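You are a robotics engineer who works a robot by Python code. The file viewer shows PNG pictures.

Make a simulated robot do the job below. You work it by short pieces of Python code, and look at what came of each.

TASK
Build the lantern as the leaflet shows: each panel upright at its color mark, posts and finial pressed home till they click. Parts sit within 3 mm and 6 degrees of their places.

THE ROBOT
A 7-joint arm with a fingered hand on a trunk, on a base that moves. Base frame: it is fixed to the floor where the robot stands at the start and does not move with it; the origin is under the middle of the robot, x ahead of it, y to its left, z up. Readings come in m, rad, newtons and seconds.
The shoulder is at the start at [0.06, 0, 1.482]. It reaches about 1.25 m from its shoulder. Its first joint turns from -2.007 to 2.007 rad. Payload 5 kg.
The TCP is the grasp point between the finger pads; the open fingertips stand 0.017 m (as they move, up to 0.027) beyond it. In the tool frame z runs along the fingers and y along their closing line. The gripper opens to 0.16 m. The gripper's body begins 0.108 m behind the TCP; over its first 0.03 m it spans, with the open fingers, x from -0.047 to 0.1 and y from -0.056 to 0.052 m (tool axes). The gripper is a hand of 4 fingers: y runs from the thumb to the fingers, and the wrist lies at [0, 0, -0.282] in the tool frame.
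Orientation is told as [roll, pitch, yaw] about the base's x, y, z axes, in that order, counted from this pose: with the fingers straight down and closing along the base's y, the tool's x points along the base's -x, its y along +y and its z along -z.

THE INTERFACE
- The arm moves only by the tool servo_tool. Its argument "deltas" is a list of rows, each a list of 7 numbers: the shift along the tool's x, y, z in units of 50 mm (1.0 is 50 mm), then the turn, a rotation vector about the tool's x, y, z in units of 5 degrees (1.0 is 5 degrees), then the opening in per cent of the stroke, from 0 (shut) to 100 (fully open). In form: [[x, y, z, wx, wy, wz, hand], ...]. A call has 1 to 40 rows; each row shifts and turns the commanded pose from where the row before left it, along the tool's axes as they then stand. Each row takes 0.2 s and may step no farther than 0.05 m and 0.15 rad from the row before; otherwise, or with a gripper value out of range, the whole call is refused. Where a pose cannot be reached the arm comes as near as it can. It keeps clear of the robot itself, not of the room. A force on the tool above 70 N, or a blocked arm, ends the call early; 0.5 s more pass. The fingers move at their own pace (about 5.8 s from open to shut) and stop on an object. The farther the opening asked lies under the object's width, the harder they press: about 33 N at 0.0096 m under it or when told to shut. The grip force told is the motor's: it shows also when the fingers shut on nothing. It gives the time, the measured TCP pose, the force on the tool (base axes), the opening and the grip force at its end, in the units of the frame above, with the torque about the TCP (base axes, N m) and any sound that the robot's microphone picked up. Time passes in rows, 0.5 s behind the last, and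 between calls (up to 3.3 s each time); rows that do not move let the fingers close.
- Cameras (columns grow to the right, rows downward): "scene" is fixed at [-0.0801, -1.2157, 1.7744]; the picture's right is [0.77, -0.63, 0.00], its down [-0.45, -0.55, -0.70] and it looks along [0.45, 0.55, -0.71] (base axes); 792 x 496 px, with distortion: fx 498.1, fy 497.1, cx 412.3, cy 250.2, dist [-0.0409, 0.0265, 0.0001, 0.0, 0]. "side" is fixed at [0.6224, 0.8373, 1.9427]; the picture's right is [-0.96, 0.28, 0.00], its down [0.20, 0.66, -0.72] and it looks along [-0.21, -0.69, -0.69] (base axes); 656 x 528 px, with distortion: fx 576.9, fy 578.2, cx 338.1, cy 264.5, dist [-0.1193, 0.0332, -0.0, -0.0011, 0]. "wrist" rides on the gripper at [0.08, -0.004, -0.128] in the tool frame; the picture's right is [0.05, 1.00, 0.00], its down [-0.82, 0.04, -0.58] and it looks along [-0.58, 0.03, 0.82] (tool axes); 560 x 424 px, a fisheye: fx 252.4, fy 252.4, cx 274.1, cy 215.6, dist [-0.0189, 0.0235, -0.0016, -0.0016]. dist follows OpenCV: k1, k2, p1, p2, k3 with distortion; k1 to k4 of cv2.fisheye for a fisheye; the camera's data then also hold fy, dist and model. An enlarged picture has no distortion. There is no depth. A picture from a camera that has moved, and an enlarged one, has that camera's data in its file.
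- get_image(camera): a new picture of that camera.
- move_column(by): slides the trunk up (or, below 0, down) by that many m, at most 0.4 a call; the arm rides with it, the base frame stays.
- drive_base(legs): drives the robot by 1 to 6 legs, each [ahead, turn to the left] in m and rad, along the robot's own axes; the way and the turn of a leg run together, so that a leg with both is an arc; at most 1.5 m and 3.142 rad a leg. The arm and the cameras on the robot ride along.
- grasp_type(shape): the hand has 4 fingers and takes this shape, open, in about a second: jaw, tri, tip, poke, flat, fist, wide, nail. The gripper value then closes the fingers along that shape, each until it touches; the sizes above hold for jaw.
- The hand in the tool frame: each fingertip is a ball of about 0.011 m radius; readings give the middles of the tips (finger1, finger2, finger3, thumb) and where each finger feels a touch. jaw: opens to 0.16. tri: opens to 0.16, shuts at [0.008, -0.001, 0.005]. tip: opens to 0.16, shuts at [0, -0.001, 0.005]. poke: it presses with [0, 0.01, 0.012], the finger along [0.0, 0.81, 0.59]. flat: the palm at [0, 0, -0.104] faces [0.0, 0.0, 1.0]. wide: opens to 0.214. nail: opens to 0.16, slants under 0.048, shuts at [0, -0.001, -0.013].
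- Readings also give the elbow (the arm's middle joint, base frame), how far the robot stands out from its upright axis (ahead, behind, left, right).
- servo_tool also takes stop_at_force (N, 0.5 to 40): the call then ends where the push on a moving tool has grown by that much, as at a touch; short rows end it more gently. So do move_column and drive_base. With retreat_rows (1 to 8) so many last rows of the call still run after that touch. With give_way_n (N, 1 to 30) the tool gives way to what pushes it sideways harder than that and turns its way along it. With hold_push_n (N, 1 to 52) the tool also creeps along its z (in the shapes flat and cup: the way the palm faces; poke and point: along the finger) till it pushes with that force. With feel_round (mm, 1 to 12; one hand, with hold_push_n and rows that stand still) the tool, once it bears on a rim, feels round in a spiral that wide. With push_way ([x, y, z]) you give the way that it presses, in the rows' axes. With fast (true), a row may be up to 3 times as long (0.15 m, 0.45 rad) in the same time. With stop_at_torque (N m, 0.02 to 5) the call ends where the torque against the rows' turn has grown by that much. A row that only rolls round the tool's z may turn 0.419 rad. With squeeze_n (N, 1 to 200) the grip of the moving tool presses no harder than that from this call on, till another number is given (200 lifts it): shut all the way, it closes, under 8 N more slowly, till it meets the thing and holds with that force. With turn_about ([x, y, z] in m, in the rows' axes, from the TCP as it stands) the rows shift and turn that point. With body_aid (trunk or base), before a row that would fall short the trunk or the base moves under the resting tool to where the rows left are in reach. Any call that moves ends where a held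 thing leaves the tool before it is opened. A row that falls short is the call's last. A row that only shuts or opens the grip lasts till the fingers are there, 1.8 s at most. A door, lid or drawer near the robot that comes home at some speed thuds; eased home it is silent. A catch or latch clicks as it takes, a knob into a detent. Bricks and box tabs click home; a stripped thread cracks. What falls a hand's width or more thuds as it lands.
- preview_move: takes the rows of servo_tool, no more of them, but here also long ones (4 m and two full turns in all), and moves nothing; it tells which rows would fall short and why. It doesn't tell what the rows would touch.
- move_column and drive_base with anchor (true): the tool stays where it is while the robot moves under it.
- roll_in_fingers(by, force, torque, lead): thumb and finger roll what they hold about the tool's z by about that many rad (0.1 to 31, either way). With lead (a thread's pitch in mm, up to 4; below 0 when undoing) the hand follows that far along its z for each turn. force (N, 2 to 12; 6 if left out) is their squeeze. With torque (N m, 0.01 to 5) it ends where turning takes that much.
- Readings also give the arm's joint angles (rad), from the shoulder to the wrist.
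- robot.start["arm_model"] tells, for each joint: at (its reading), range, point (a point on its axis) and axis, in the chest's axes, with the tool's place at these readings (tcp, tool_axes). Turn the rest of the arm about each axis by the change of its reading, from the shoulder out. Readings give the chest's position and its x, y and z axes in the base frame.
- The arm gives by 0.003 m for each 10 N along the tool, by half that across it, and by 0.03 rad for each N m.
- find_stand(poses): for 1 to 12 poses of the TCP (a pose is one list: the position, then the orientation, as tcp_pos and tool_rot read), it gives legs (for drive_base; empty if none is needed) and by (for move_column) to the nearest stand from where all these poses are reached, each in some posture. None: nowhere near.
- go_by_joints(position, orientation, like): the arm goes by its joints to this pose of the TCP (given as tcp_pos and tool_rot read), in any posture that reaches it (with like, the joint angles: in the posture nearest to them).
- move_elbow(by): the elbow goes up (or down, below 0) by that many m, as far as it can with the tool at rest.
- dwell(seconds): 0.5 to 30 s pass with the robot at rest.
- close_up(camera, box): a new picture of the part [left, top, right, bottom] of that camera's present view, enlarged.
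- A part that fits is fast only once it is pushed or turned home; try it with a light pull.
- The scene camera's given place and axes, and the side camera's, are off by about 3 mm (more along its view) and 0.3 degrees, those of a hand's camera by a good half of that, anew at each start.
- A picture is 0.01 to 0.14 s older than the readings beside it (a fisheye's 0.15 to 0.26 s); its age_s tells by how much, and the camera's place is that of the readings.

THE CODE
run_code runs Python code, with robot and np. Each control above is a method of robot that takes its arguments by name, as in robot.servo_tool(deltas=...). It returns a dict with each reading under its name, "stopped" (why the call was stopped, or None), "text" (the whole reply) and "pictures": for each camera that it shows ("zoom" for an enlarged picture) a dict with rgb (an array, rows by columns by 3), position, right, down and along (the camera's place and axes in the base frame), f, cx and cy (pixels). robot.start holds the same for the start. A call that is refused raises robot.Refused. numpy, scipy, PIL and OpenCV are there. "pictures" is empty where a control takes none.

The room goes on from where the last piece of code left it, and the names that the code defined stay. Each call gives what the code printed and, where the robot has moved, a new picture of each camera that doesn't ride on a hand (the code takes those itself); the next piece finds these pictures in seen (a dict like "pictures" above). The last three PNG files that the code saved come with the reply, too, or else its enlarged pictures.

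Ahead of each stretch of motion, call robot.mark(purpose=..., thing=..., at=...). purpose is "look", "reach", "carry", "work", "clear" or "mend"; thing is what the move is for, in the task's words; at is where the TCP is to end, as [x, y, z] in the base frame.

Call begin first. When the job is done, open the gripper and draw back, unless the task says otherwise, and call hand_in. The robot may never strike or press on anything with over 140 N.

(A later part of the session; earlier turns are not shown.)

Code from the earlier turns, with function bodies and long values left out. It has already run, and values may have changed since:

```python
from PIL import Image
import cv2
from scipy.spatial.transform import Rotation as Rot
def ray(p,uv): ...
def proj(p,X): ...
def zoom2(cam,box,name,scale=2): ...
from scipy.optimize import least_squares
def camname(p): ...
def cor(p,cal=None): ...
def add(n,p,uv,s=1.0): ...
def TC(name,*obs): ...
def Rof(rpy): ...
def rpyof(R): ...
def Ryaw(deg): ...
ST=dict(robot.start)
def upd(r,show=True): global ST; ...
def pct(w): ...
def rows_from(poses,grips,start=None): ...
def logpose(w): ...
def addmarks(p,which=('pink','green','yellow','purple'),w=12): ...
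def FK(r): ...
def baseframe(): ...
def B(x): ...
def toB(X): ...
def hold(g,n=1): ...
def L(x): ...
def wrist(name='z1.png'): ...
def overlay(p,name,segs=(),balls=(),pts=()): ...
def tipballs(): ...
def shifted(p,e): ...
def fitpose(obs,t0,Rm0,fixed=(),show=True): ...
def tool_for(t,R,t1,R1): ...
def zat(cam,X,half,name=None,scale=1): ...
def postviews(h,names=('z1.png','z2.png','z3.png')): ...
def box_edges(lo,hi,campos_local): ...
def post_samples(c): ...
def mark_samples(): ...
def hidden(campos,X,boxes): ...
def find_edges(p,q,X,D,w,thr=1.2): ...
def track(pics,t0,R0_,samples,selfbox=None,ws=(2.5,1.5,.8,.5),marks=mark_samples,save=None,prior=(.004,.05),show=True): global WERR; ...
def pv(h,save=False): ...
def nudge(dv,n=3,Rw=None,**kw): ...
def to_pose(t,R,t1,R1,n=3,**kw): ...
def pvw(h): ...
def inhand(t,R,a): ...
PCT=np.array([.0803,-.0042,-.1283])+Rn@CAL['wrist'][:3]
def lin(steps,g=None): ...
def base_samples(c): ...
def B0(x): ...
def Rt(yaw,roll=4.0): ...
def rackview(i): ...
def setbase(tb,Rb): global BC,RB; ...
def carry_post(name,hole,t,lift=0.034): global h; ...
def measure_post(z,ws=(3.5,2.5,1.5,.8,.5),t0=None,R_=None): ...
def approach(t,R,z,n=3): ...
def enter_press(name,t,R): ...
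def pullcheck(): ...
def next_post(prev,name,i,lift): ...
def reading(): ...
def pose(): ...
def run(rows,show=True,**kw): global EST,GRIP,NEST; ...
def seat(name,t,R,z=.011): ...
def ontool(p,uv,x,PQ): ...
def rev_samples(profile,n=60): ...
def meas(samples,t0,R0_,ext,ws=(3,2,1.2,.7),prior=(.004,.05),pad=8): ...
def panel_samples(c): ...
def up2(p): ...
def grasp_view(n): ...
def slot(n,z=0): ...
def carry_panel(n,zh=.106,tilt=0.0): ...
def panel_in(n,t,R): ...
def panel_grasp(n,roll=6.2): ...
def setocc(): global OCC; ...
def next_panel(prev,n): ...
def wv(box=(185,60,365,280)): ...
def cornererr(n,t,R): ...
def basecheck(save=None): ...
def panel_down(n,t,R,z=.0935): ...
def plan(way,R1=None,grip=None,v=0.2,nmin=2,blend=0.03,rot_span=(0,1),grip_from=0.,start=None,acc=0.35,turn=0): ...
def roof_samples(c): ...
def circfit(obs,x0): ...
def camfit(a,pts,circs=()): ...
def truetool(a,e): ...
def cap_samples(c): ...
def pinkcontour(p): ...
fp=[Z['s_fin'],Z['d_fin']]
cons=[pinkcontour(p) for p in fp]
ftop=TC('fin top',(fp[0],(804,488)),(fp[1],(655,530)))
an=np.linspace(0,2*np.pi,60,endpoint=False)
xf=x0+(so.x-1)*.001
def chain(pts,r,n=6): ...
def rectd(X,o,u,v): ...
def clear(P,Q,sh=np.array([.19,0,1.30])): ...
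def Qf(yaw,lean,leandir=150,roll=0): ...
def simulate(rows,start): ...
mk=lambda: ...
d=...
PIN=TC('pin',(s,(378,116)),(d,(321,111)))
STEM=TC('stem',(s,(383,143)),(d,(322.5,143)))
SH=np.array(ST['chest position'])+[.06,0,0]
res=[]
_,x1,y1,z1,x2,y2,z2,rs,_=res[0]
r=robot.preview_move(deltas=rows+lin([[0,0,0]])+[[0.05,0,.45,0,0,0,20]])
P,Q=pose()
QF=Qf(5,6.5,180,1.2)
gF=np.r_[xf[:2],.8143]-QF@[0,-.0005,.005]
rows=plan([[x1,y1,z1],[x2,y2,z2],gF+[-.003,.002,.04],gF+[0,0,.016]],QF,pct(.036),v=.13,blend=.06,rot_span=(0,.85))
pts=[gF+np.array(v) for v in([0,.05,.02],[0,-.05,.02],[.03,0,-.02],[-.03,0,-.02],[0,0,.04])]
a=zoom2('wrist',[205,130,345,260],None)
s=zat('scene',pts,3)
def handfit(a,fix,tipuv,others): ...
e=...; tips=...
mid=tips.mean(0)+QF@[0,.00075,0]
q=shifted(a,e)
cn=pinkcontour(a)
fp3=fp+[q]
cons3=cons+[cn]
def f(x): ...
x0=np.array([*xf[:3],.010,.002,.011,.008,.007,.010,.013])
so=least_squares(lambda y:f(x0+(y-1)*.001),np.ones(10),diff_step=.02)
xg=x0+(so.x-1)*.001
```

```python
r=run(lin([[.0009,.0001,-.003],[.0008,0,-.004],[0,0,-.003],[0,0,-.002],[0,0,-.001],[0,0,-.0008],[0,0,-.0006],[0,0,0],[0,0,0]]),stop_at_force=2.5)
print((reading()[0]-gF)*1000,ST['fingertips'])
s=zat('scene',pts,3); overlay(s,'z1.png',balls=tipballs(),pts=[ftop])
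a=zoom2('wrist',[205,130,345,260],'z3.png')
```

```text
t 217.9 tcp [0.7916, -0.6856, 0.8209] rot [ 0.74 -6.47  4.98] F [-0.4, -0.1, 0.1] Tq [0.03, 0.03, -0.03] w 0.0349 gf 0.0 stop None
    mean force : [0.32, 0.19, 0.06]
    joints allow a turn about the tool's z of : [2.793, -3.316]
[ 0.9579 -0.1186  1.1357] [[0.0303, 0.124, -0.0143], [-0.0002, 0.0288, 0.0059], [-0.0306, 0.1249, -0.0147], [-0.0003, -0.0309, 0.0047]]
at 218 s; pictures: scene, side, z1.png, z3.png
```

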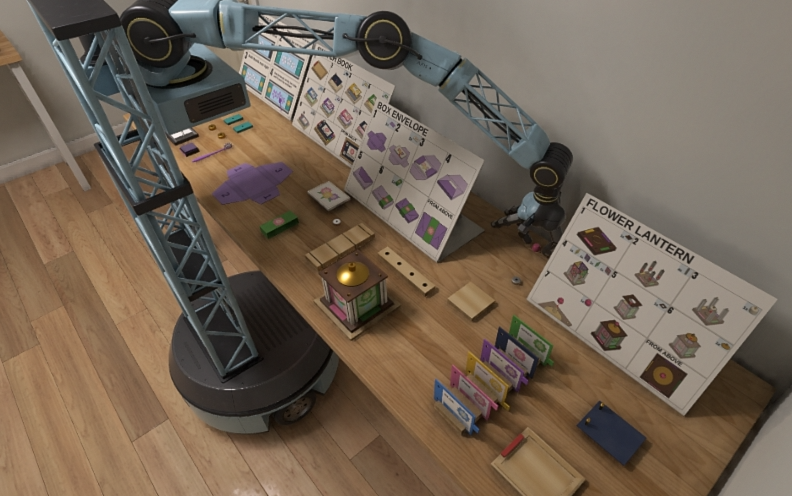

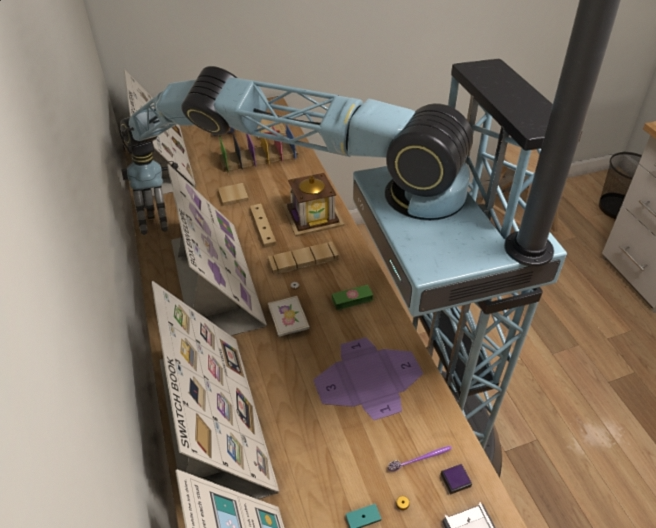

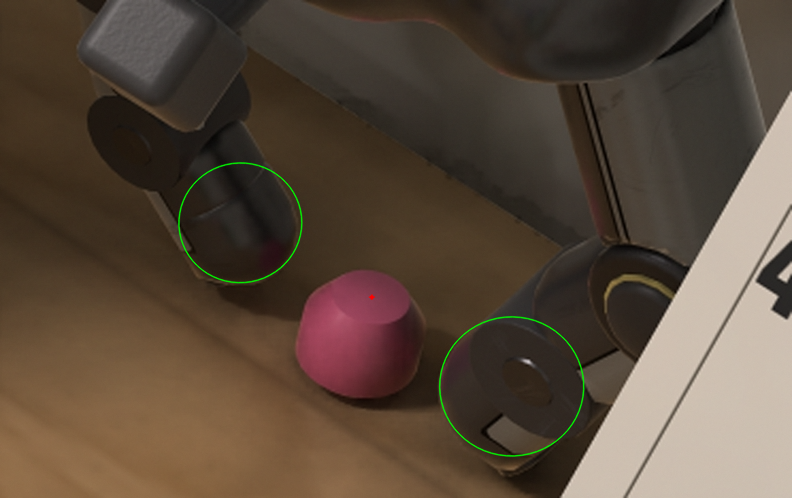

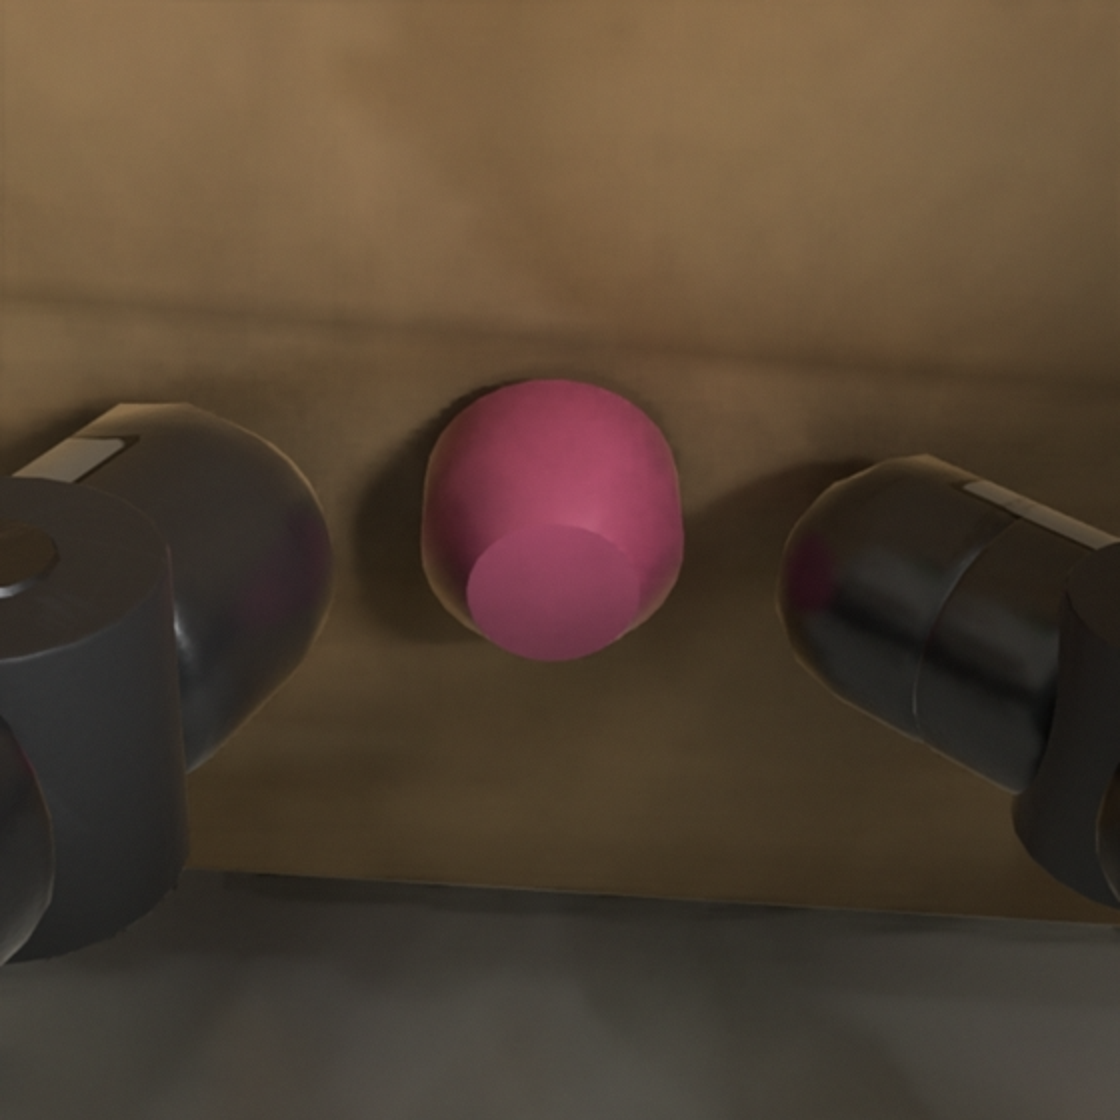

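```python
e,tips=handfit(a,[(np.r_[xf[:2],ftop[2]],(554,593))],[((181,562),[0,-.0305,.004]),((907,585),[0,.0285,.006])],[(s,np.array([(513,389),(239,223)]))])
mid=tips.mean(0)+QF@[0,.00075,0]; print((tips-np.r_[xf[:2],.8])*1000,(mid-np.r_[xf[:2],.8])*1000)
```

```text
[ 0.5 -0.9 -2.1  0.3 -0.8  1.5 -0.1 -0.4  0.3  0.   0.   0. ] [-0.285  -0.7466  0.5842  0.1019  0.1442  0.0416]
[[  2.825  -30.1922  14.9844]
 [ -1.9996  29.2292  13.934 ]] [ 0.346   0.2654 14.4674]
at 218 s; pictures: none, as the robot has not moved
```

```python
r=run(lin([[-.0002,0,-.0007]])+hold(0,1),squeeze_n=10); print(ST['fingertips'])
a0=zoom2('wrist',[205,130,345,260],None)
if r['grasp_force']>4 and r['grip_width']>.011:
    robot.mark(purpose='carry',thing='finial',at=L(STEM+[0,0,.019]))
    r=run(lin([[0,0,.002],[0,0,.005],[-.001,.001,.008],[-.001,.001,.007],[0,0,.003],[0,0,0]])); print(ST['fingertips'])
a=zoom2('wrist',[205,130,345,260],None)
Image.fromarray(np.hstack([a0['rgb'][200:900,200:900],a['rgb'][200:900,200:900]])).save('z3.png')
s=zat('scene',pts,3,'z1.png')
```

```text
t 219.8 tcp [0.7917, -0.6856, 0.8208] rot [ 0.74 -6.47  4.98] F [-0.5, 0.3, 0.5] Tq [-0.02, -0.01, -0.01] w 0.0164 gf 10.4 stop None
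    touch : [None, [0.0, 0.0112, 0.0084], None, [0.0007, -0.0098, 0.0082]]
    joints allow a turn about the tool's z of : [2.793, -3.316]
[[0.0299, 0.1077, -0.0021], [-0.0001, 0.019, 0.0066], [-0.0302, 0.111, -0.0022], [-0.0006, -0.0199, 0.0042]]
t 221.1 tcp [0.7884, -0.6827, 0.8434] rot [ 0.74 -6.59  4.98] F [-0.5, -0.2, 0.6] Tq [-0.02, 0.0, -0.01] w 0.0164 gf 10.1 stop None
    touch : [None, [0.0002, 0.0102, 0.009], None, [0.0012, -0.0094, 0.0079]]
    joints allow a turn about the tool's z of : [2.793, -3.316]
[[0.0302, 0.0954, 0.0036], [-0.0001, 0.019, 0.0066], [-0.0299, 0.0999, 0.003], [-0.0006, -0.0199, 0.0042]]
at 221 s; pictures: scene, side, z3.png, z1.png
```

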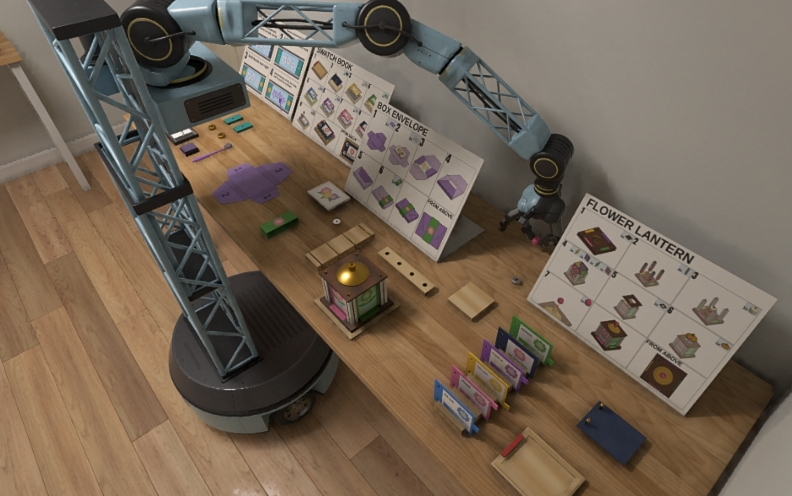

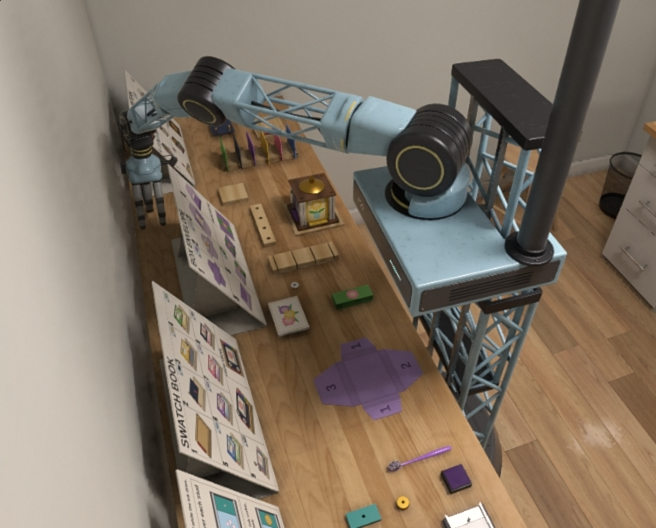

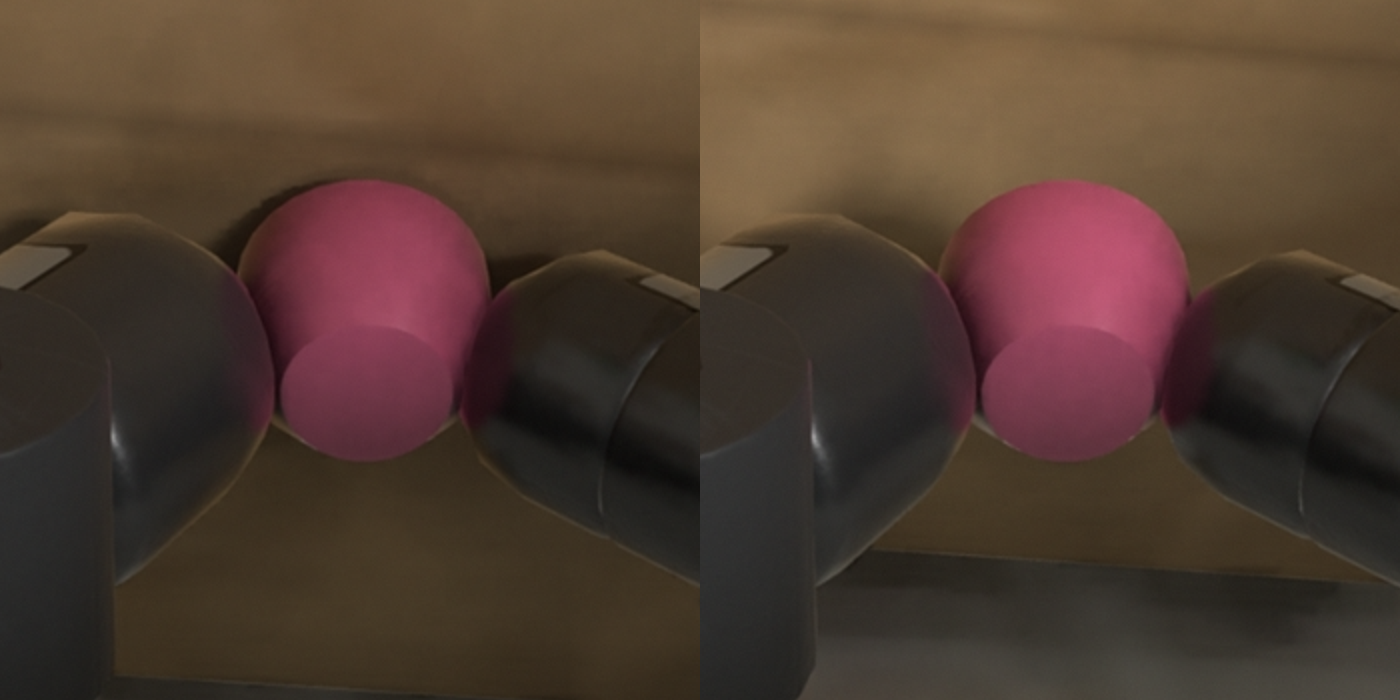

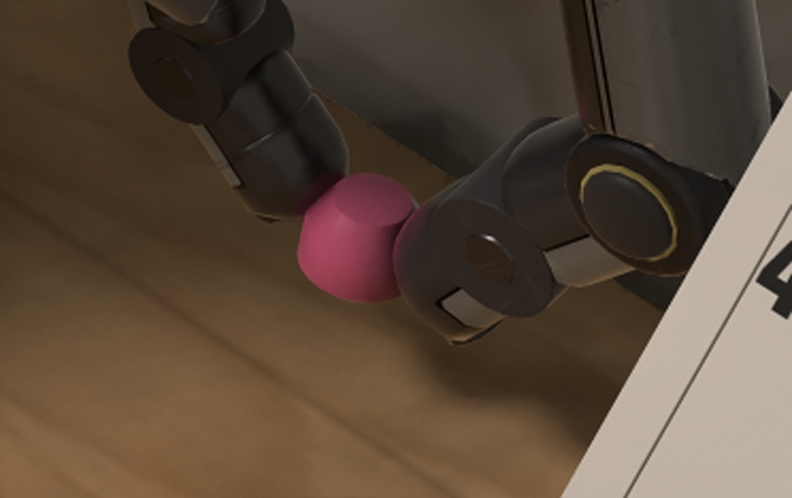

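```python
P0,Q0=pose(); fin_in=QF.T@(np.r_[xf[:2],.8]-(gF+[.0001,.0003,-.0005]))+[0,.0011,0]; print(fin_in)
Q1=Rot.from_euler('z',-85,degrees=True).as_matrix()@Q0
t1=np.r_[(PIN[:2]+STEM[:2])/2,PIN[2]+.009]; P1=t1-Q1@fin_in; res=[]
for w1 in([.745,-.655,.90],[.73,-.65,.91],[.76,-.665,.89]):
  for w2 in([.62,-.735,.94],[.6,-.72,.95],[.58,-.74,.96]):
    for w3 in([.45,-.68,1.0],[.42,-.66,1.005]):
      for rs in((.08,.9),(.2,.9),(.35,.92)):
        rows=plan([w1,w2,w3,P1+[0,0,.025],P1],Q1,v=.16,blend=.06,rot_span=rs)
        cl=np.array([clear(p,Q,SH) for p,Q in simulate(rows,pose())]); res.append((min(cl[:,0].min(),cl[8:,1].min()),w1,w2,w3,rs,cl.min(0)[:3]))
res.sort(key=lambda r:-r[0]); print(res[0]); _,w1,w2,w3,rs,_=res[0]
rows=plan([w1,w2,w3,P1+[0,0,.025],P1],Q1,v=.16,blend=.06,rot_span=rs)
pv_=robot.preview_move(deltas=rows)['text']; print(len(rows),pv_)
if pv_.startswith('every') and res[0][0]>.025 and len(rows)<=38:
    run(rows+hold(0,2)); print(ST['joint angles'])
    pf=[t1+[0,0,.025],t1+[0,0,-.03],t1+[.02,.02,0],t1-[.02,.02,0],t1+[.02,-.02,0],t1-[.02,-.02,0]]
    s=zat('scene',pf,2,'z1.png',2); d=zat('side',pf,2,'z2.png',2); a=zoom2('wrist',[205,130,345,260],'z3.png')
```

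```text
[0.0017 0.0002 0.0187]
(np.float64(0.032733152193923545), [0.745, -0.655, 0.9], [0.62, -0.735, 0.94], [0.45, -0.68, 1.0], (0.08, 0.9), array([0.0327, 0.0334, 0.0182]))
30 every row is in reach
fingertips at the last pose, as now bent (base frame): [[0.387, -0.485, 0.974], [0.318, -0.528, 0.975], [0.403, -0.543, 0.983], [0.279, -0.534, 0.976]]
t 227.6 tcp [0.2989, -0.5318, 0.9786] rot [  0.46  -6.53 -80.16] F [0.6, -0.9, -0.7] Tq [0.02, 0.03, 0.01] w 0.0164 gf 10.1 stop None
    mean force : [0.22, 0.24, -0.15]
    touch : [None, [-0.0002, 0.0108, 0.0097], None, [0.0008, -0.0101, 0.0083]]
    joints allow a turn about the tool's z of : [2.618, -4.189]
[0.932, 0.799, -0.513, 2.19, -1.833, -0.368, 0.412]
at 228 s; pictures: scene, side, z1.png, z2.png, z3.png
```

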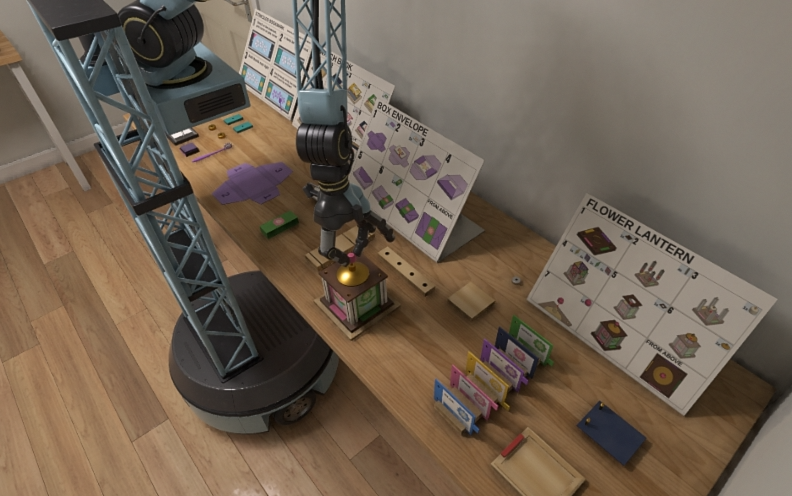

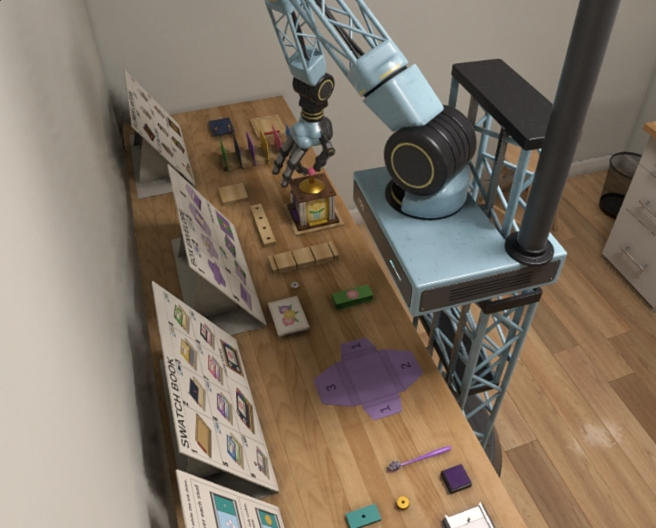

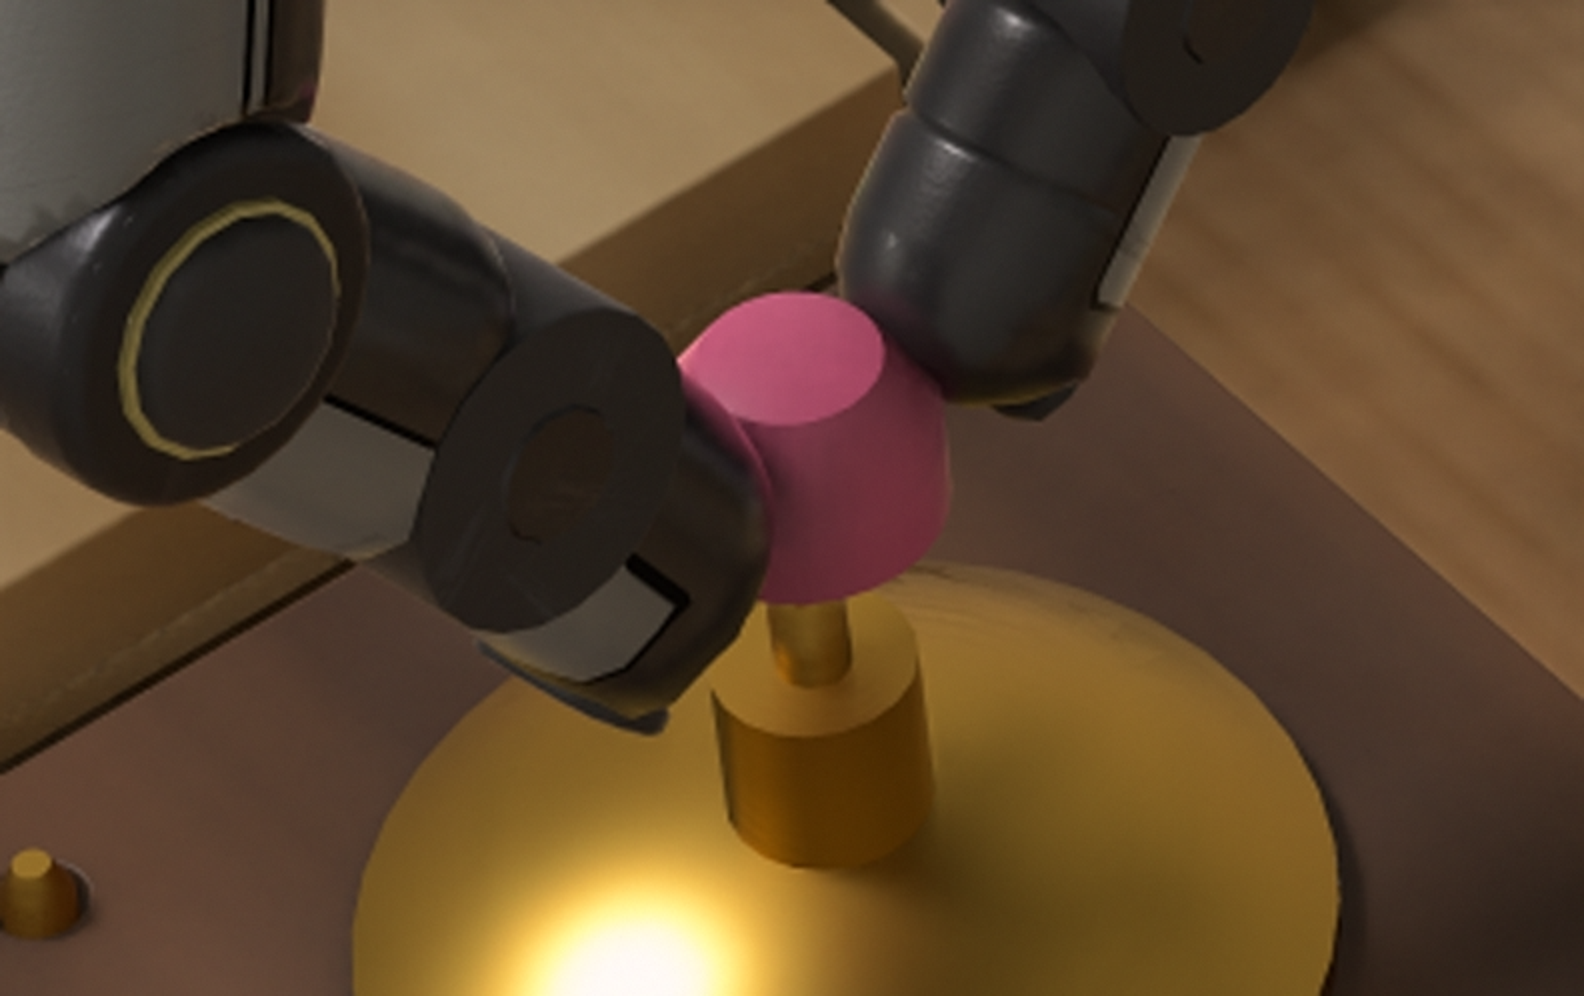

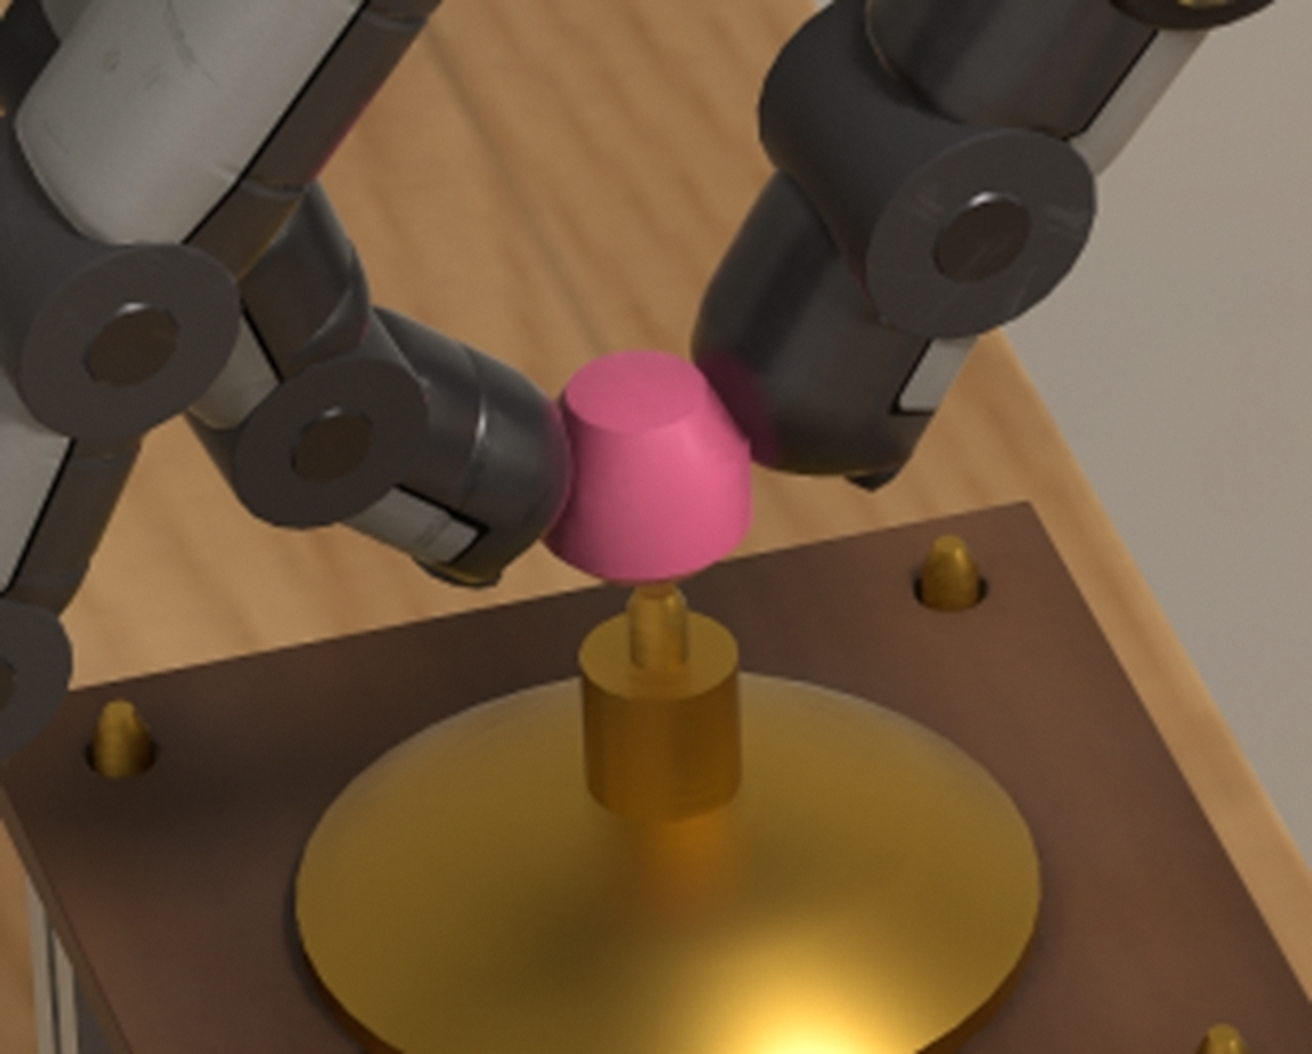

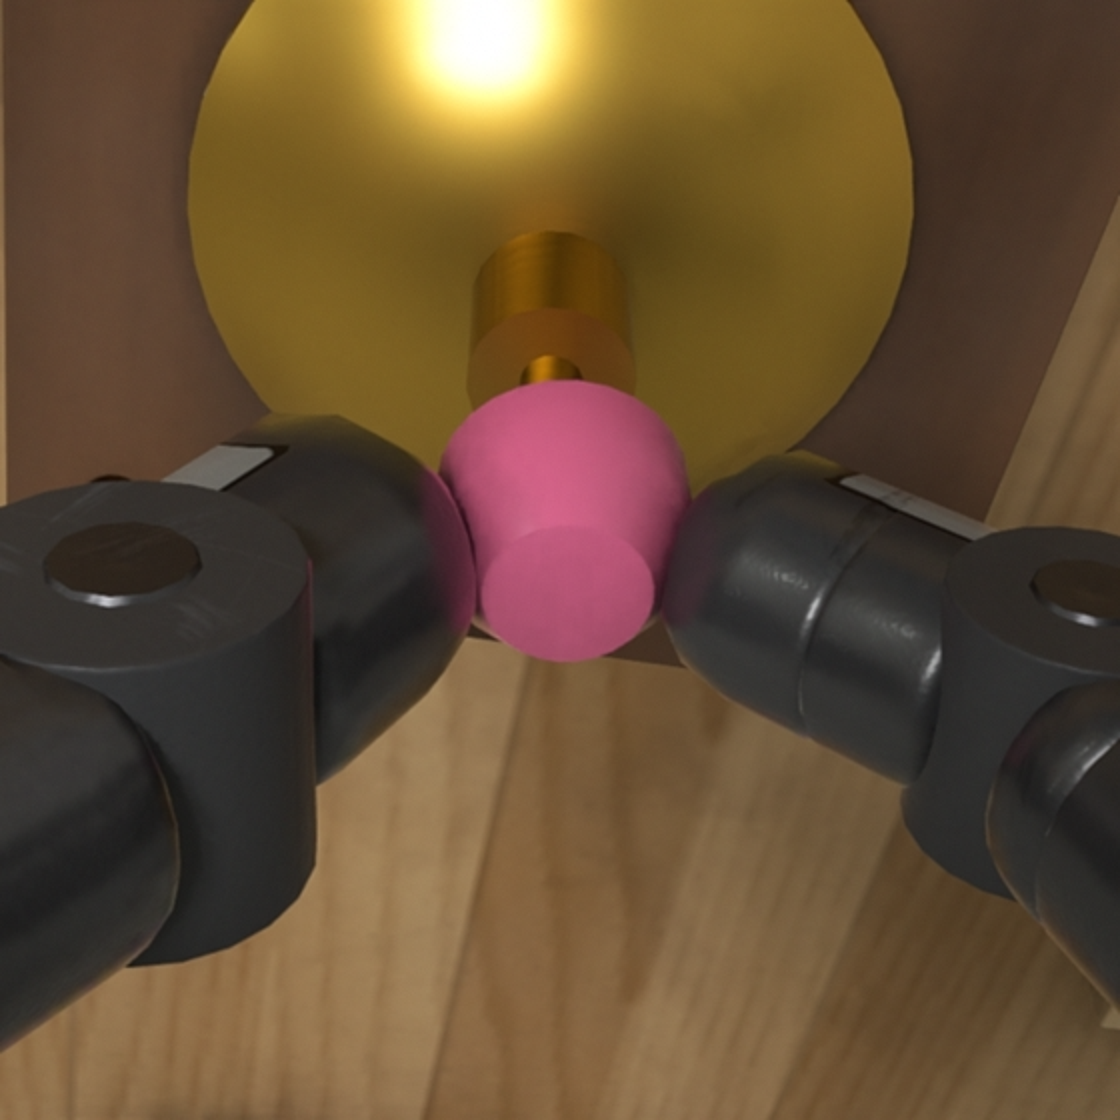

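```python
import inspect
F=TC('fin',(s,(796,359)),(d,(635,391)))
S2=TC('stem',(s,(815,663)),(d,(659,654)))
print(F,S2,PIN,STEM,pose()[0],reading()[0])
s=zat('scene',pf,2,'z1.png',2); d=zat('side',pf,2,'z2.png',2)
```

```text
fin [ 0.2999 -0.5318  0.9764] res mm [-0.1  0.  -0. ]
stem [ 0.2983 -0.5317  0.9444] res mm [ 0. -0.  0.]
[ 0.2999 -0.5318  0.9764] [ 0.2983 -0.5317  0.9444] [ 0.2984 -0.5314  0.9524] [ 0.2984 -0.5317  0.9444] [ 0.2982 -0.5312  0.9799] [ 0.2991 -0.5312  0.9787]
at 228 s; pictures: z1.png, z2.png
```

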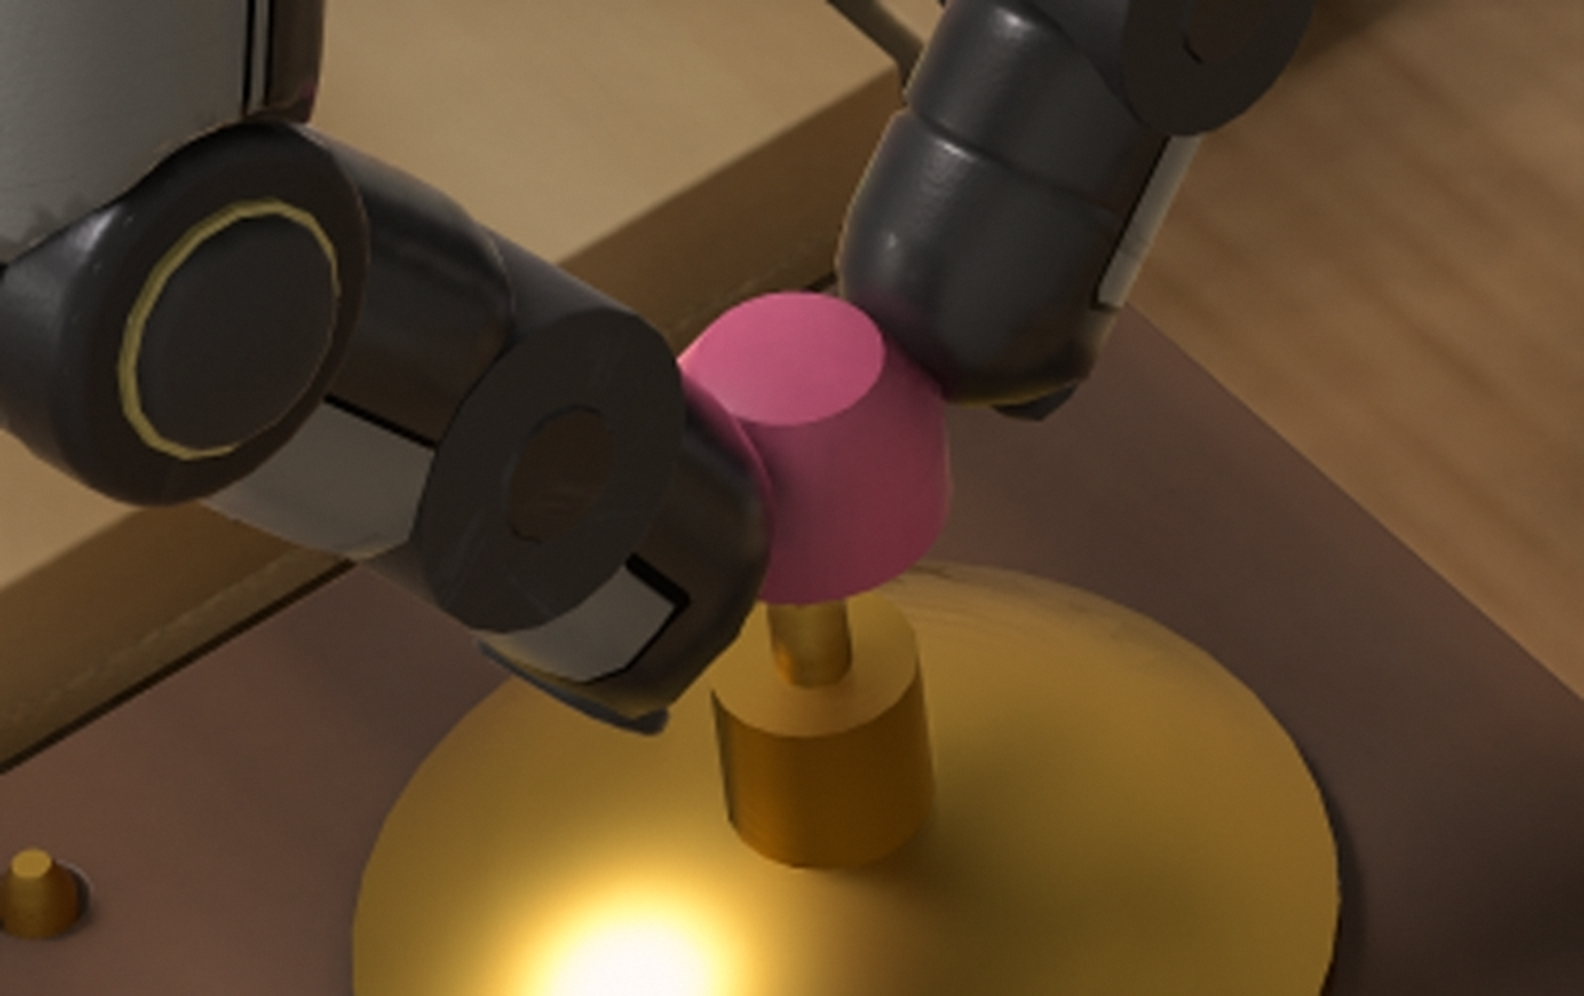

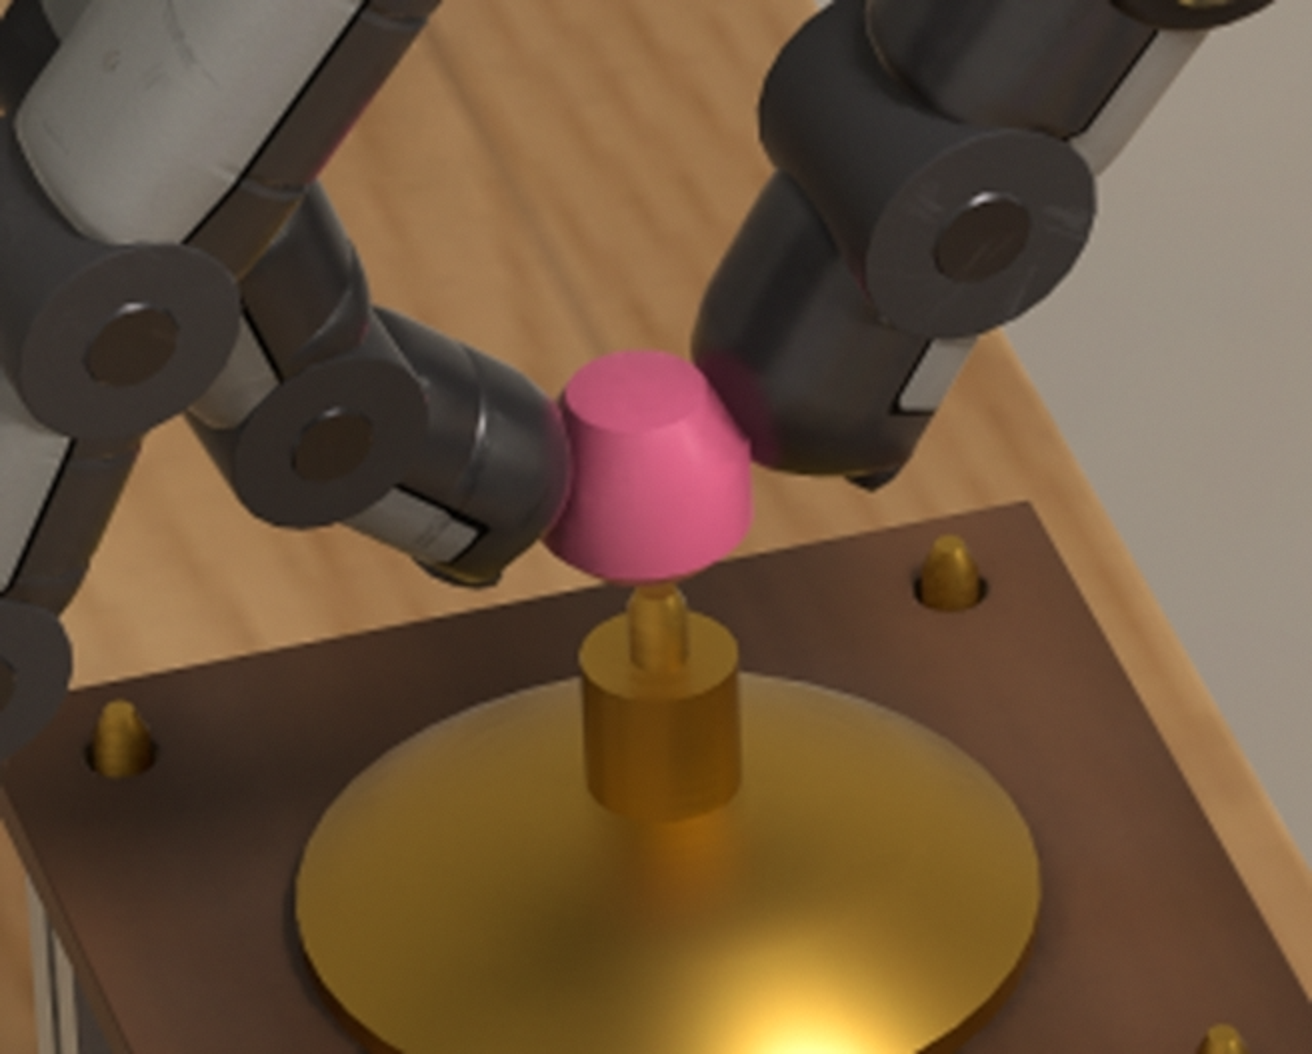

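```python
robot.mark(purpose='carry',thing='finial',at=L(reading()[0]+[-.0013,.0002,-.0052]))
r=run(lin([[-.0007,.0001,-.002],[-.0004,.0001,-.002],[-.0002,0,-.0012]]))
s=zat('scene',pf,2,'z1.png',2); d=zat('side',pf,2,'z2.png',2)
```

```text
t 228.4 tcp [0.2974, -0.5303, 0.9747] rot [  0.46  -6.53 -80.16] F [0.3, 0.2, 0.3] Tq [0.0, -0.01, -0.02] w 0.0164 gf 9.9 stop None
    touch : [None, [0.0, 0.0111, 0.0092], None, [0.0005, -0.0101, 0.0081]]
    joints allow a turn about the tool's z of : [2.618, -4.189]
at 228 s; pictures: scene, side, z1.png, z2.png
```

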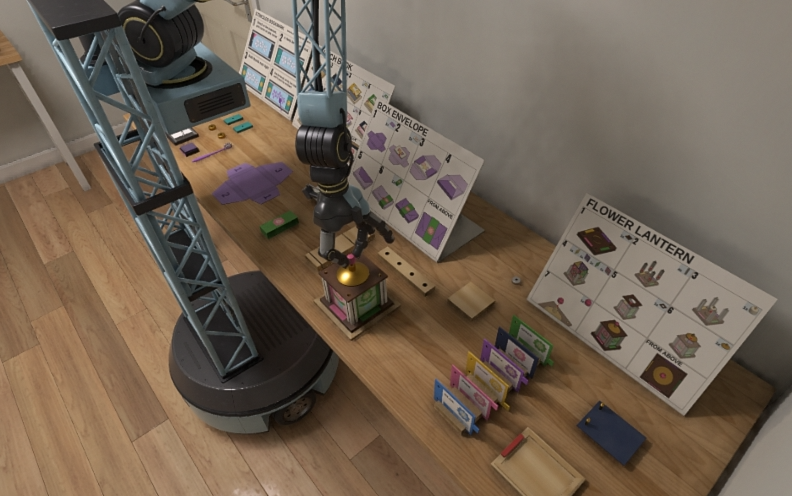

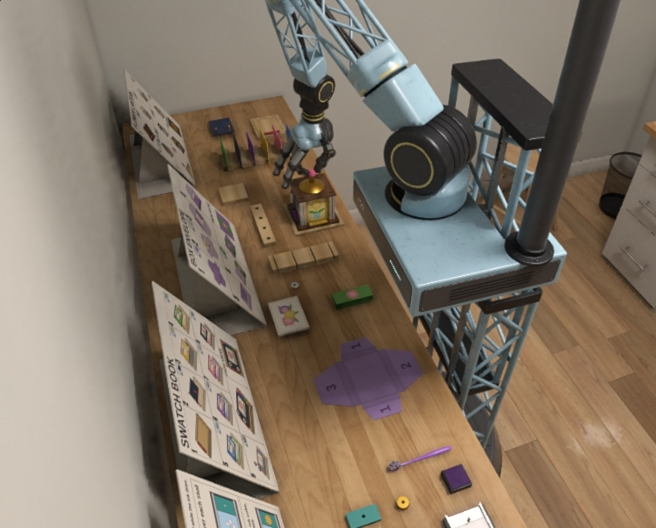

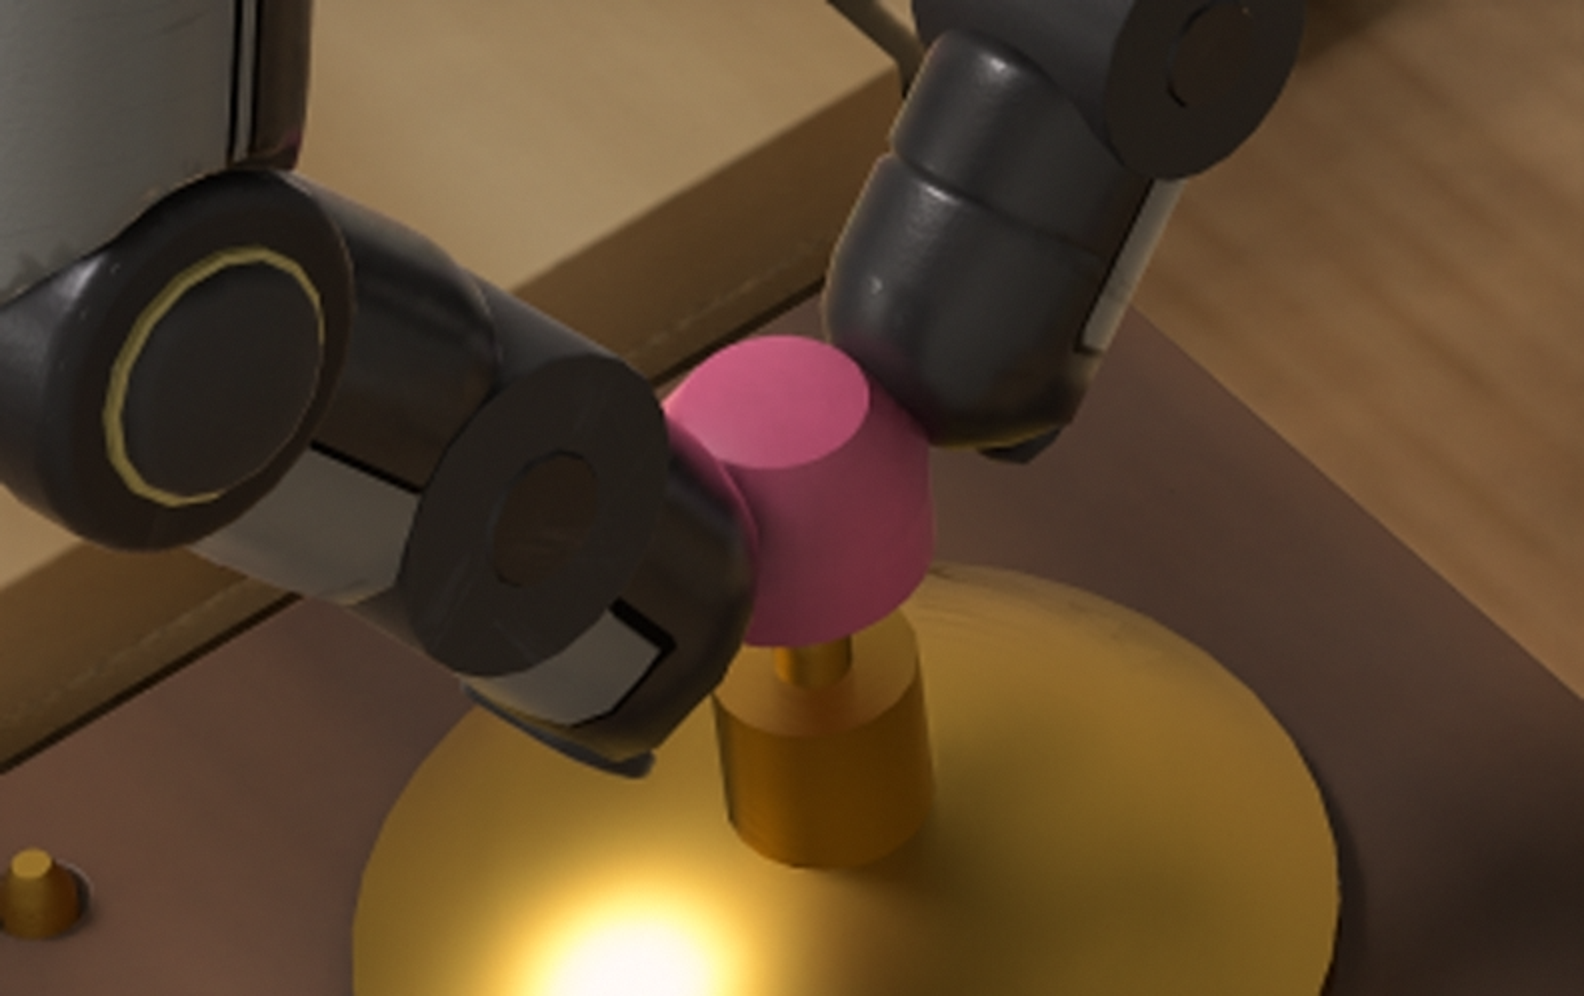

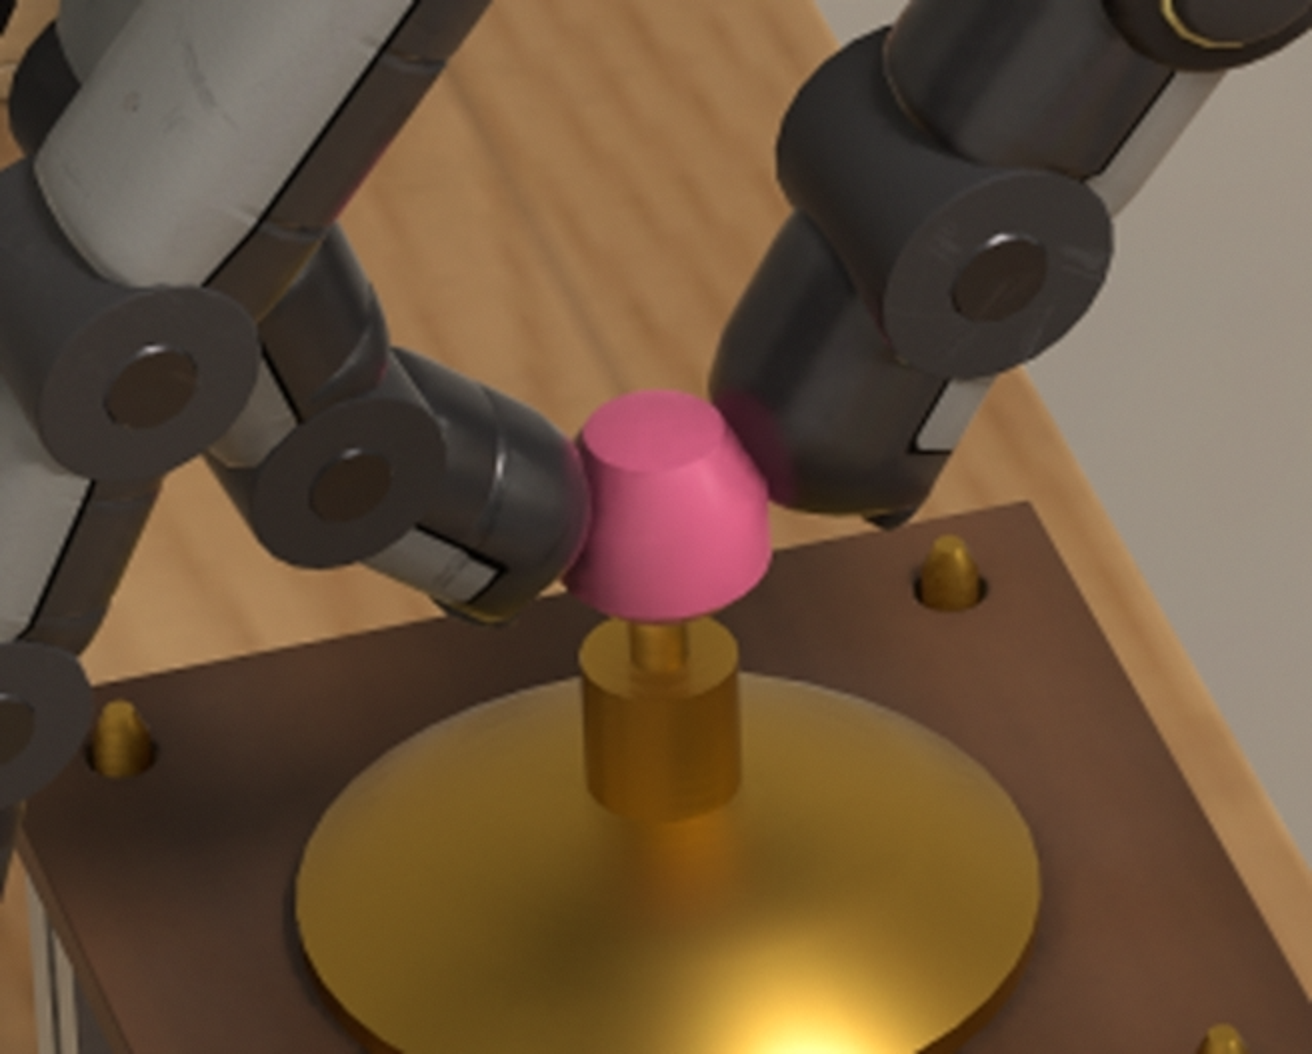

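```python
F=TC('fin',(s,(779,402)),(d,(653,431)))
print((F-STEM)*1000)
```

```text
fin [ 0.2984 -0.5309  0.972 ] res mm [-0.1  0.1 -0. ]
[ 0.0203  0.7971 27.6091]
at 228 s; pictures: none, as the robot has not moved
```

```python
robot.mark(purpose='work',thing='finial',at=L(reading()[0]+[0,-.0005,-.0103]))
r=run(lin([[0,-.0005,-.0015]]+[[0,0,-.0015]]*6),stop_at_force=4)
s=zat('scene',pf,2,'z1.png',2); d=zat('side',pf,2,'z2.png',2)
```

```text
t 230.3 tcp [0.2966, -0.53, 0.964] rot [  0.46  -6.53 -80.16] F [-0.4, 0.0, 1.9] Tq [0.0, -0.01, -0.03] w 0.0164 gf 9.7 stop None
    touch : [None, [0.0002, 0.0114, 0.0079], None, [0.0008, -0.0096, 0.0078]]
    joints allow a turn about the tool's z of : [2.618, -4.189]
    heard : snap
at 230 s; pictures: scene, side, z1.png, z2.png
```

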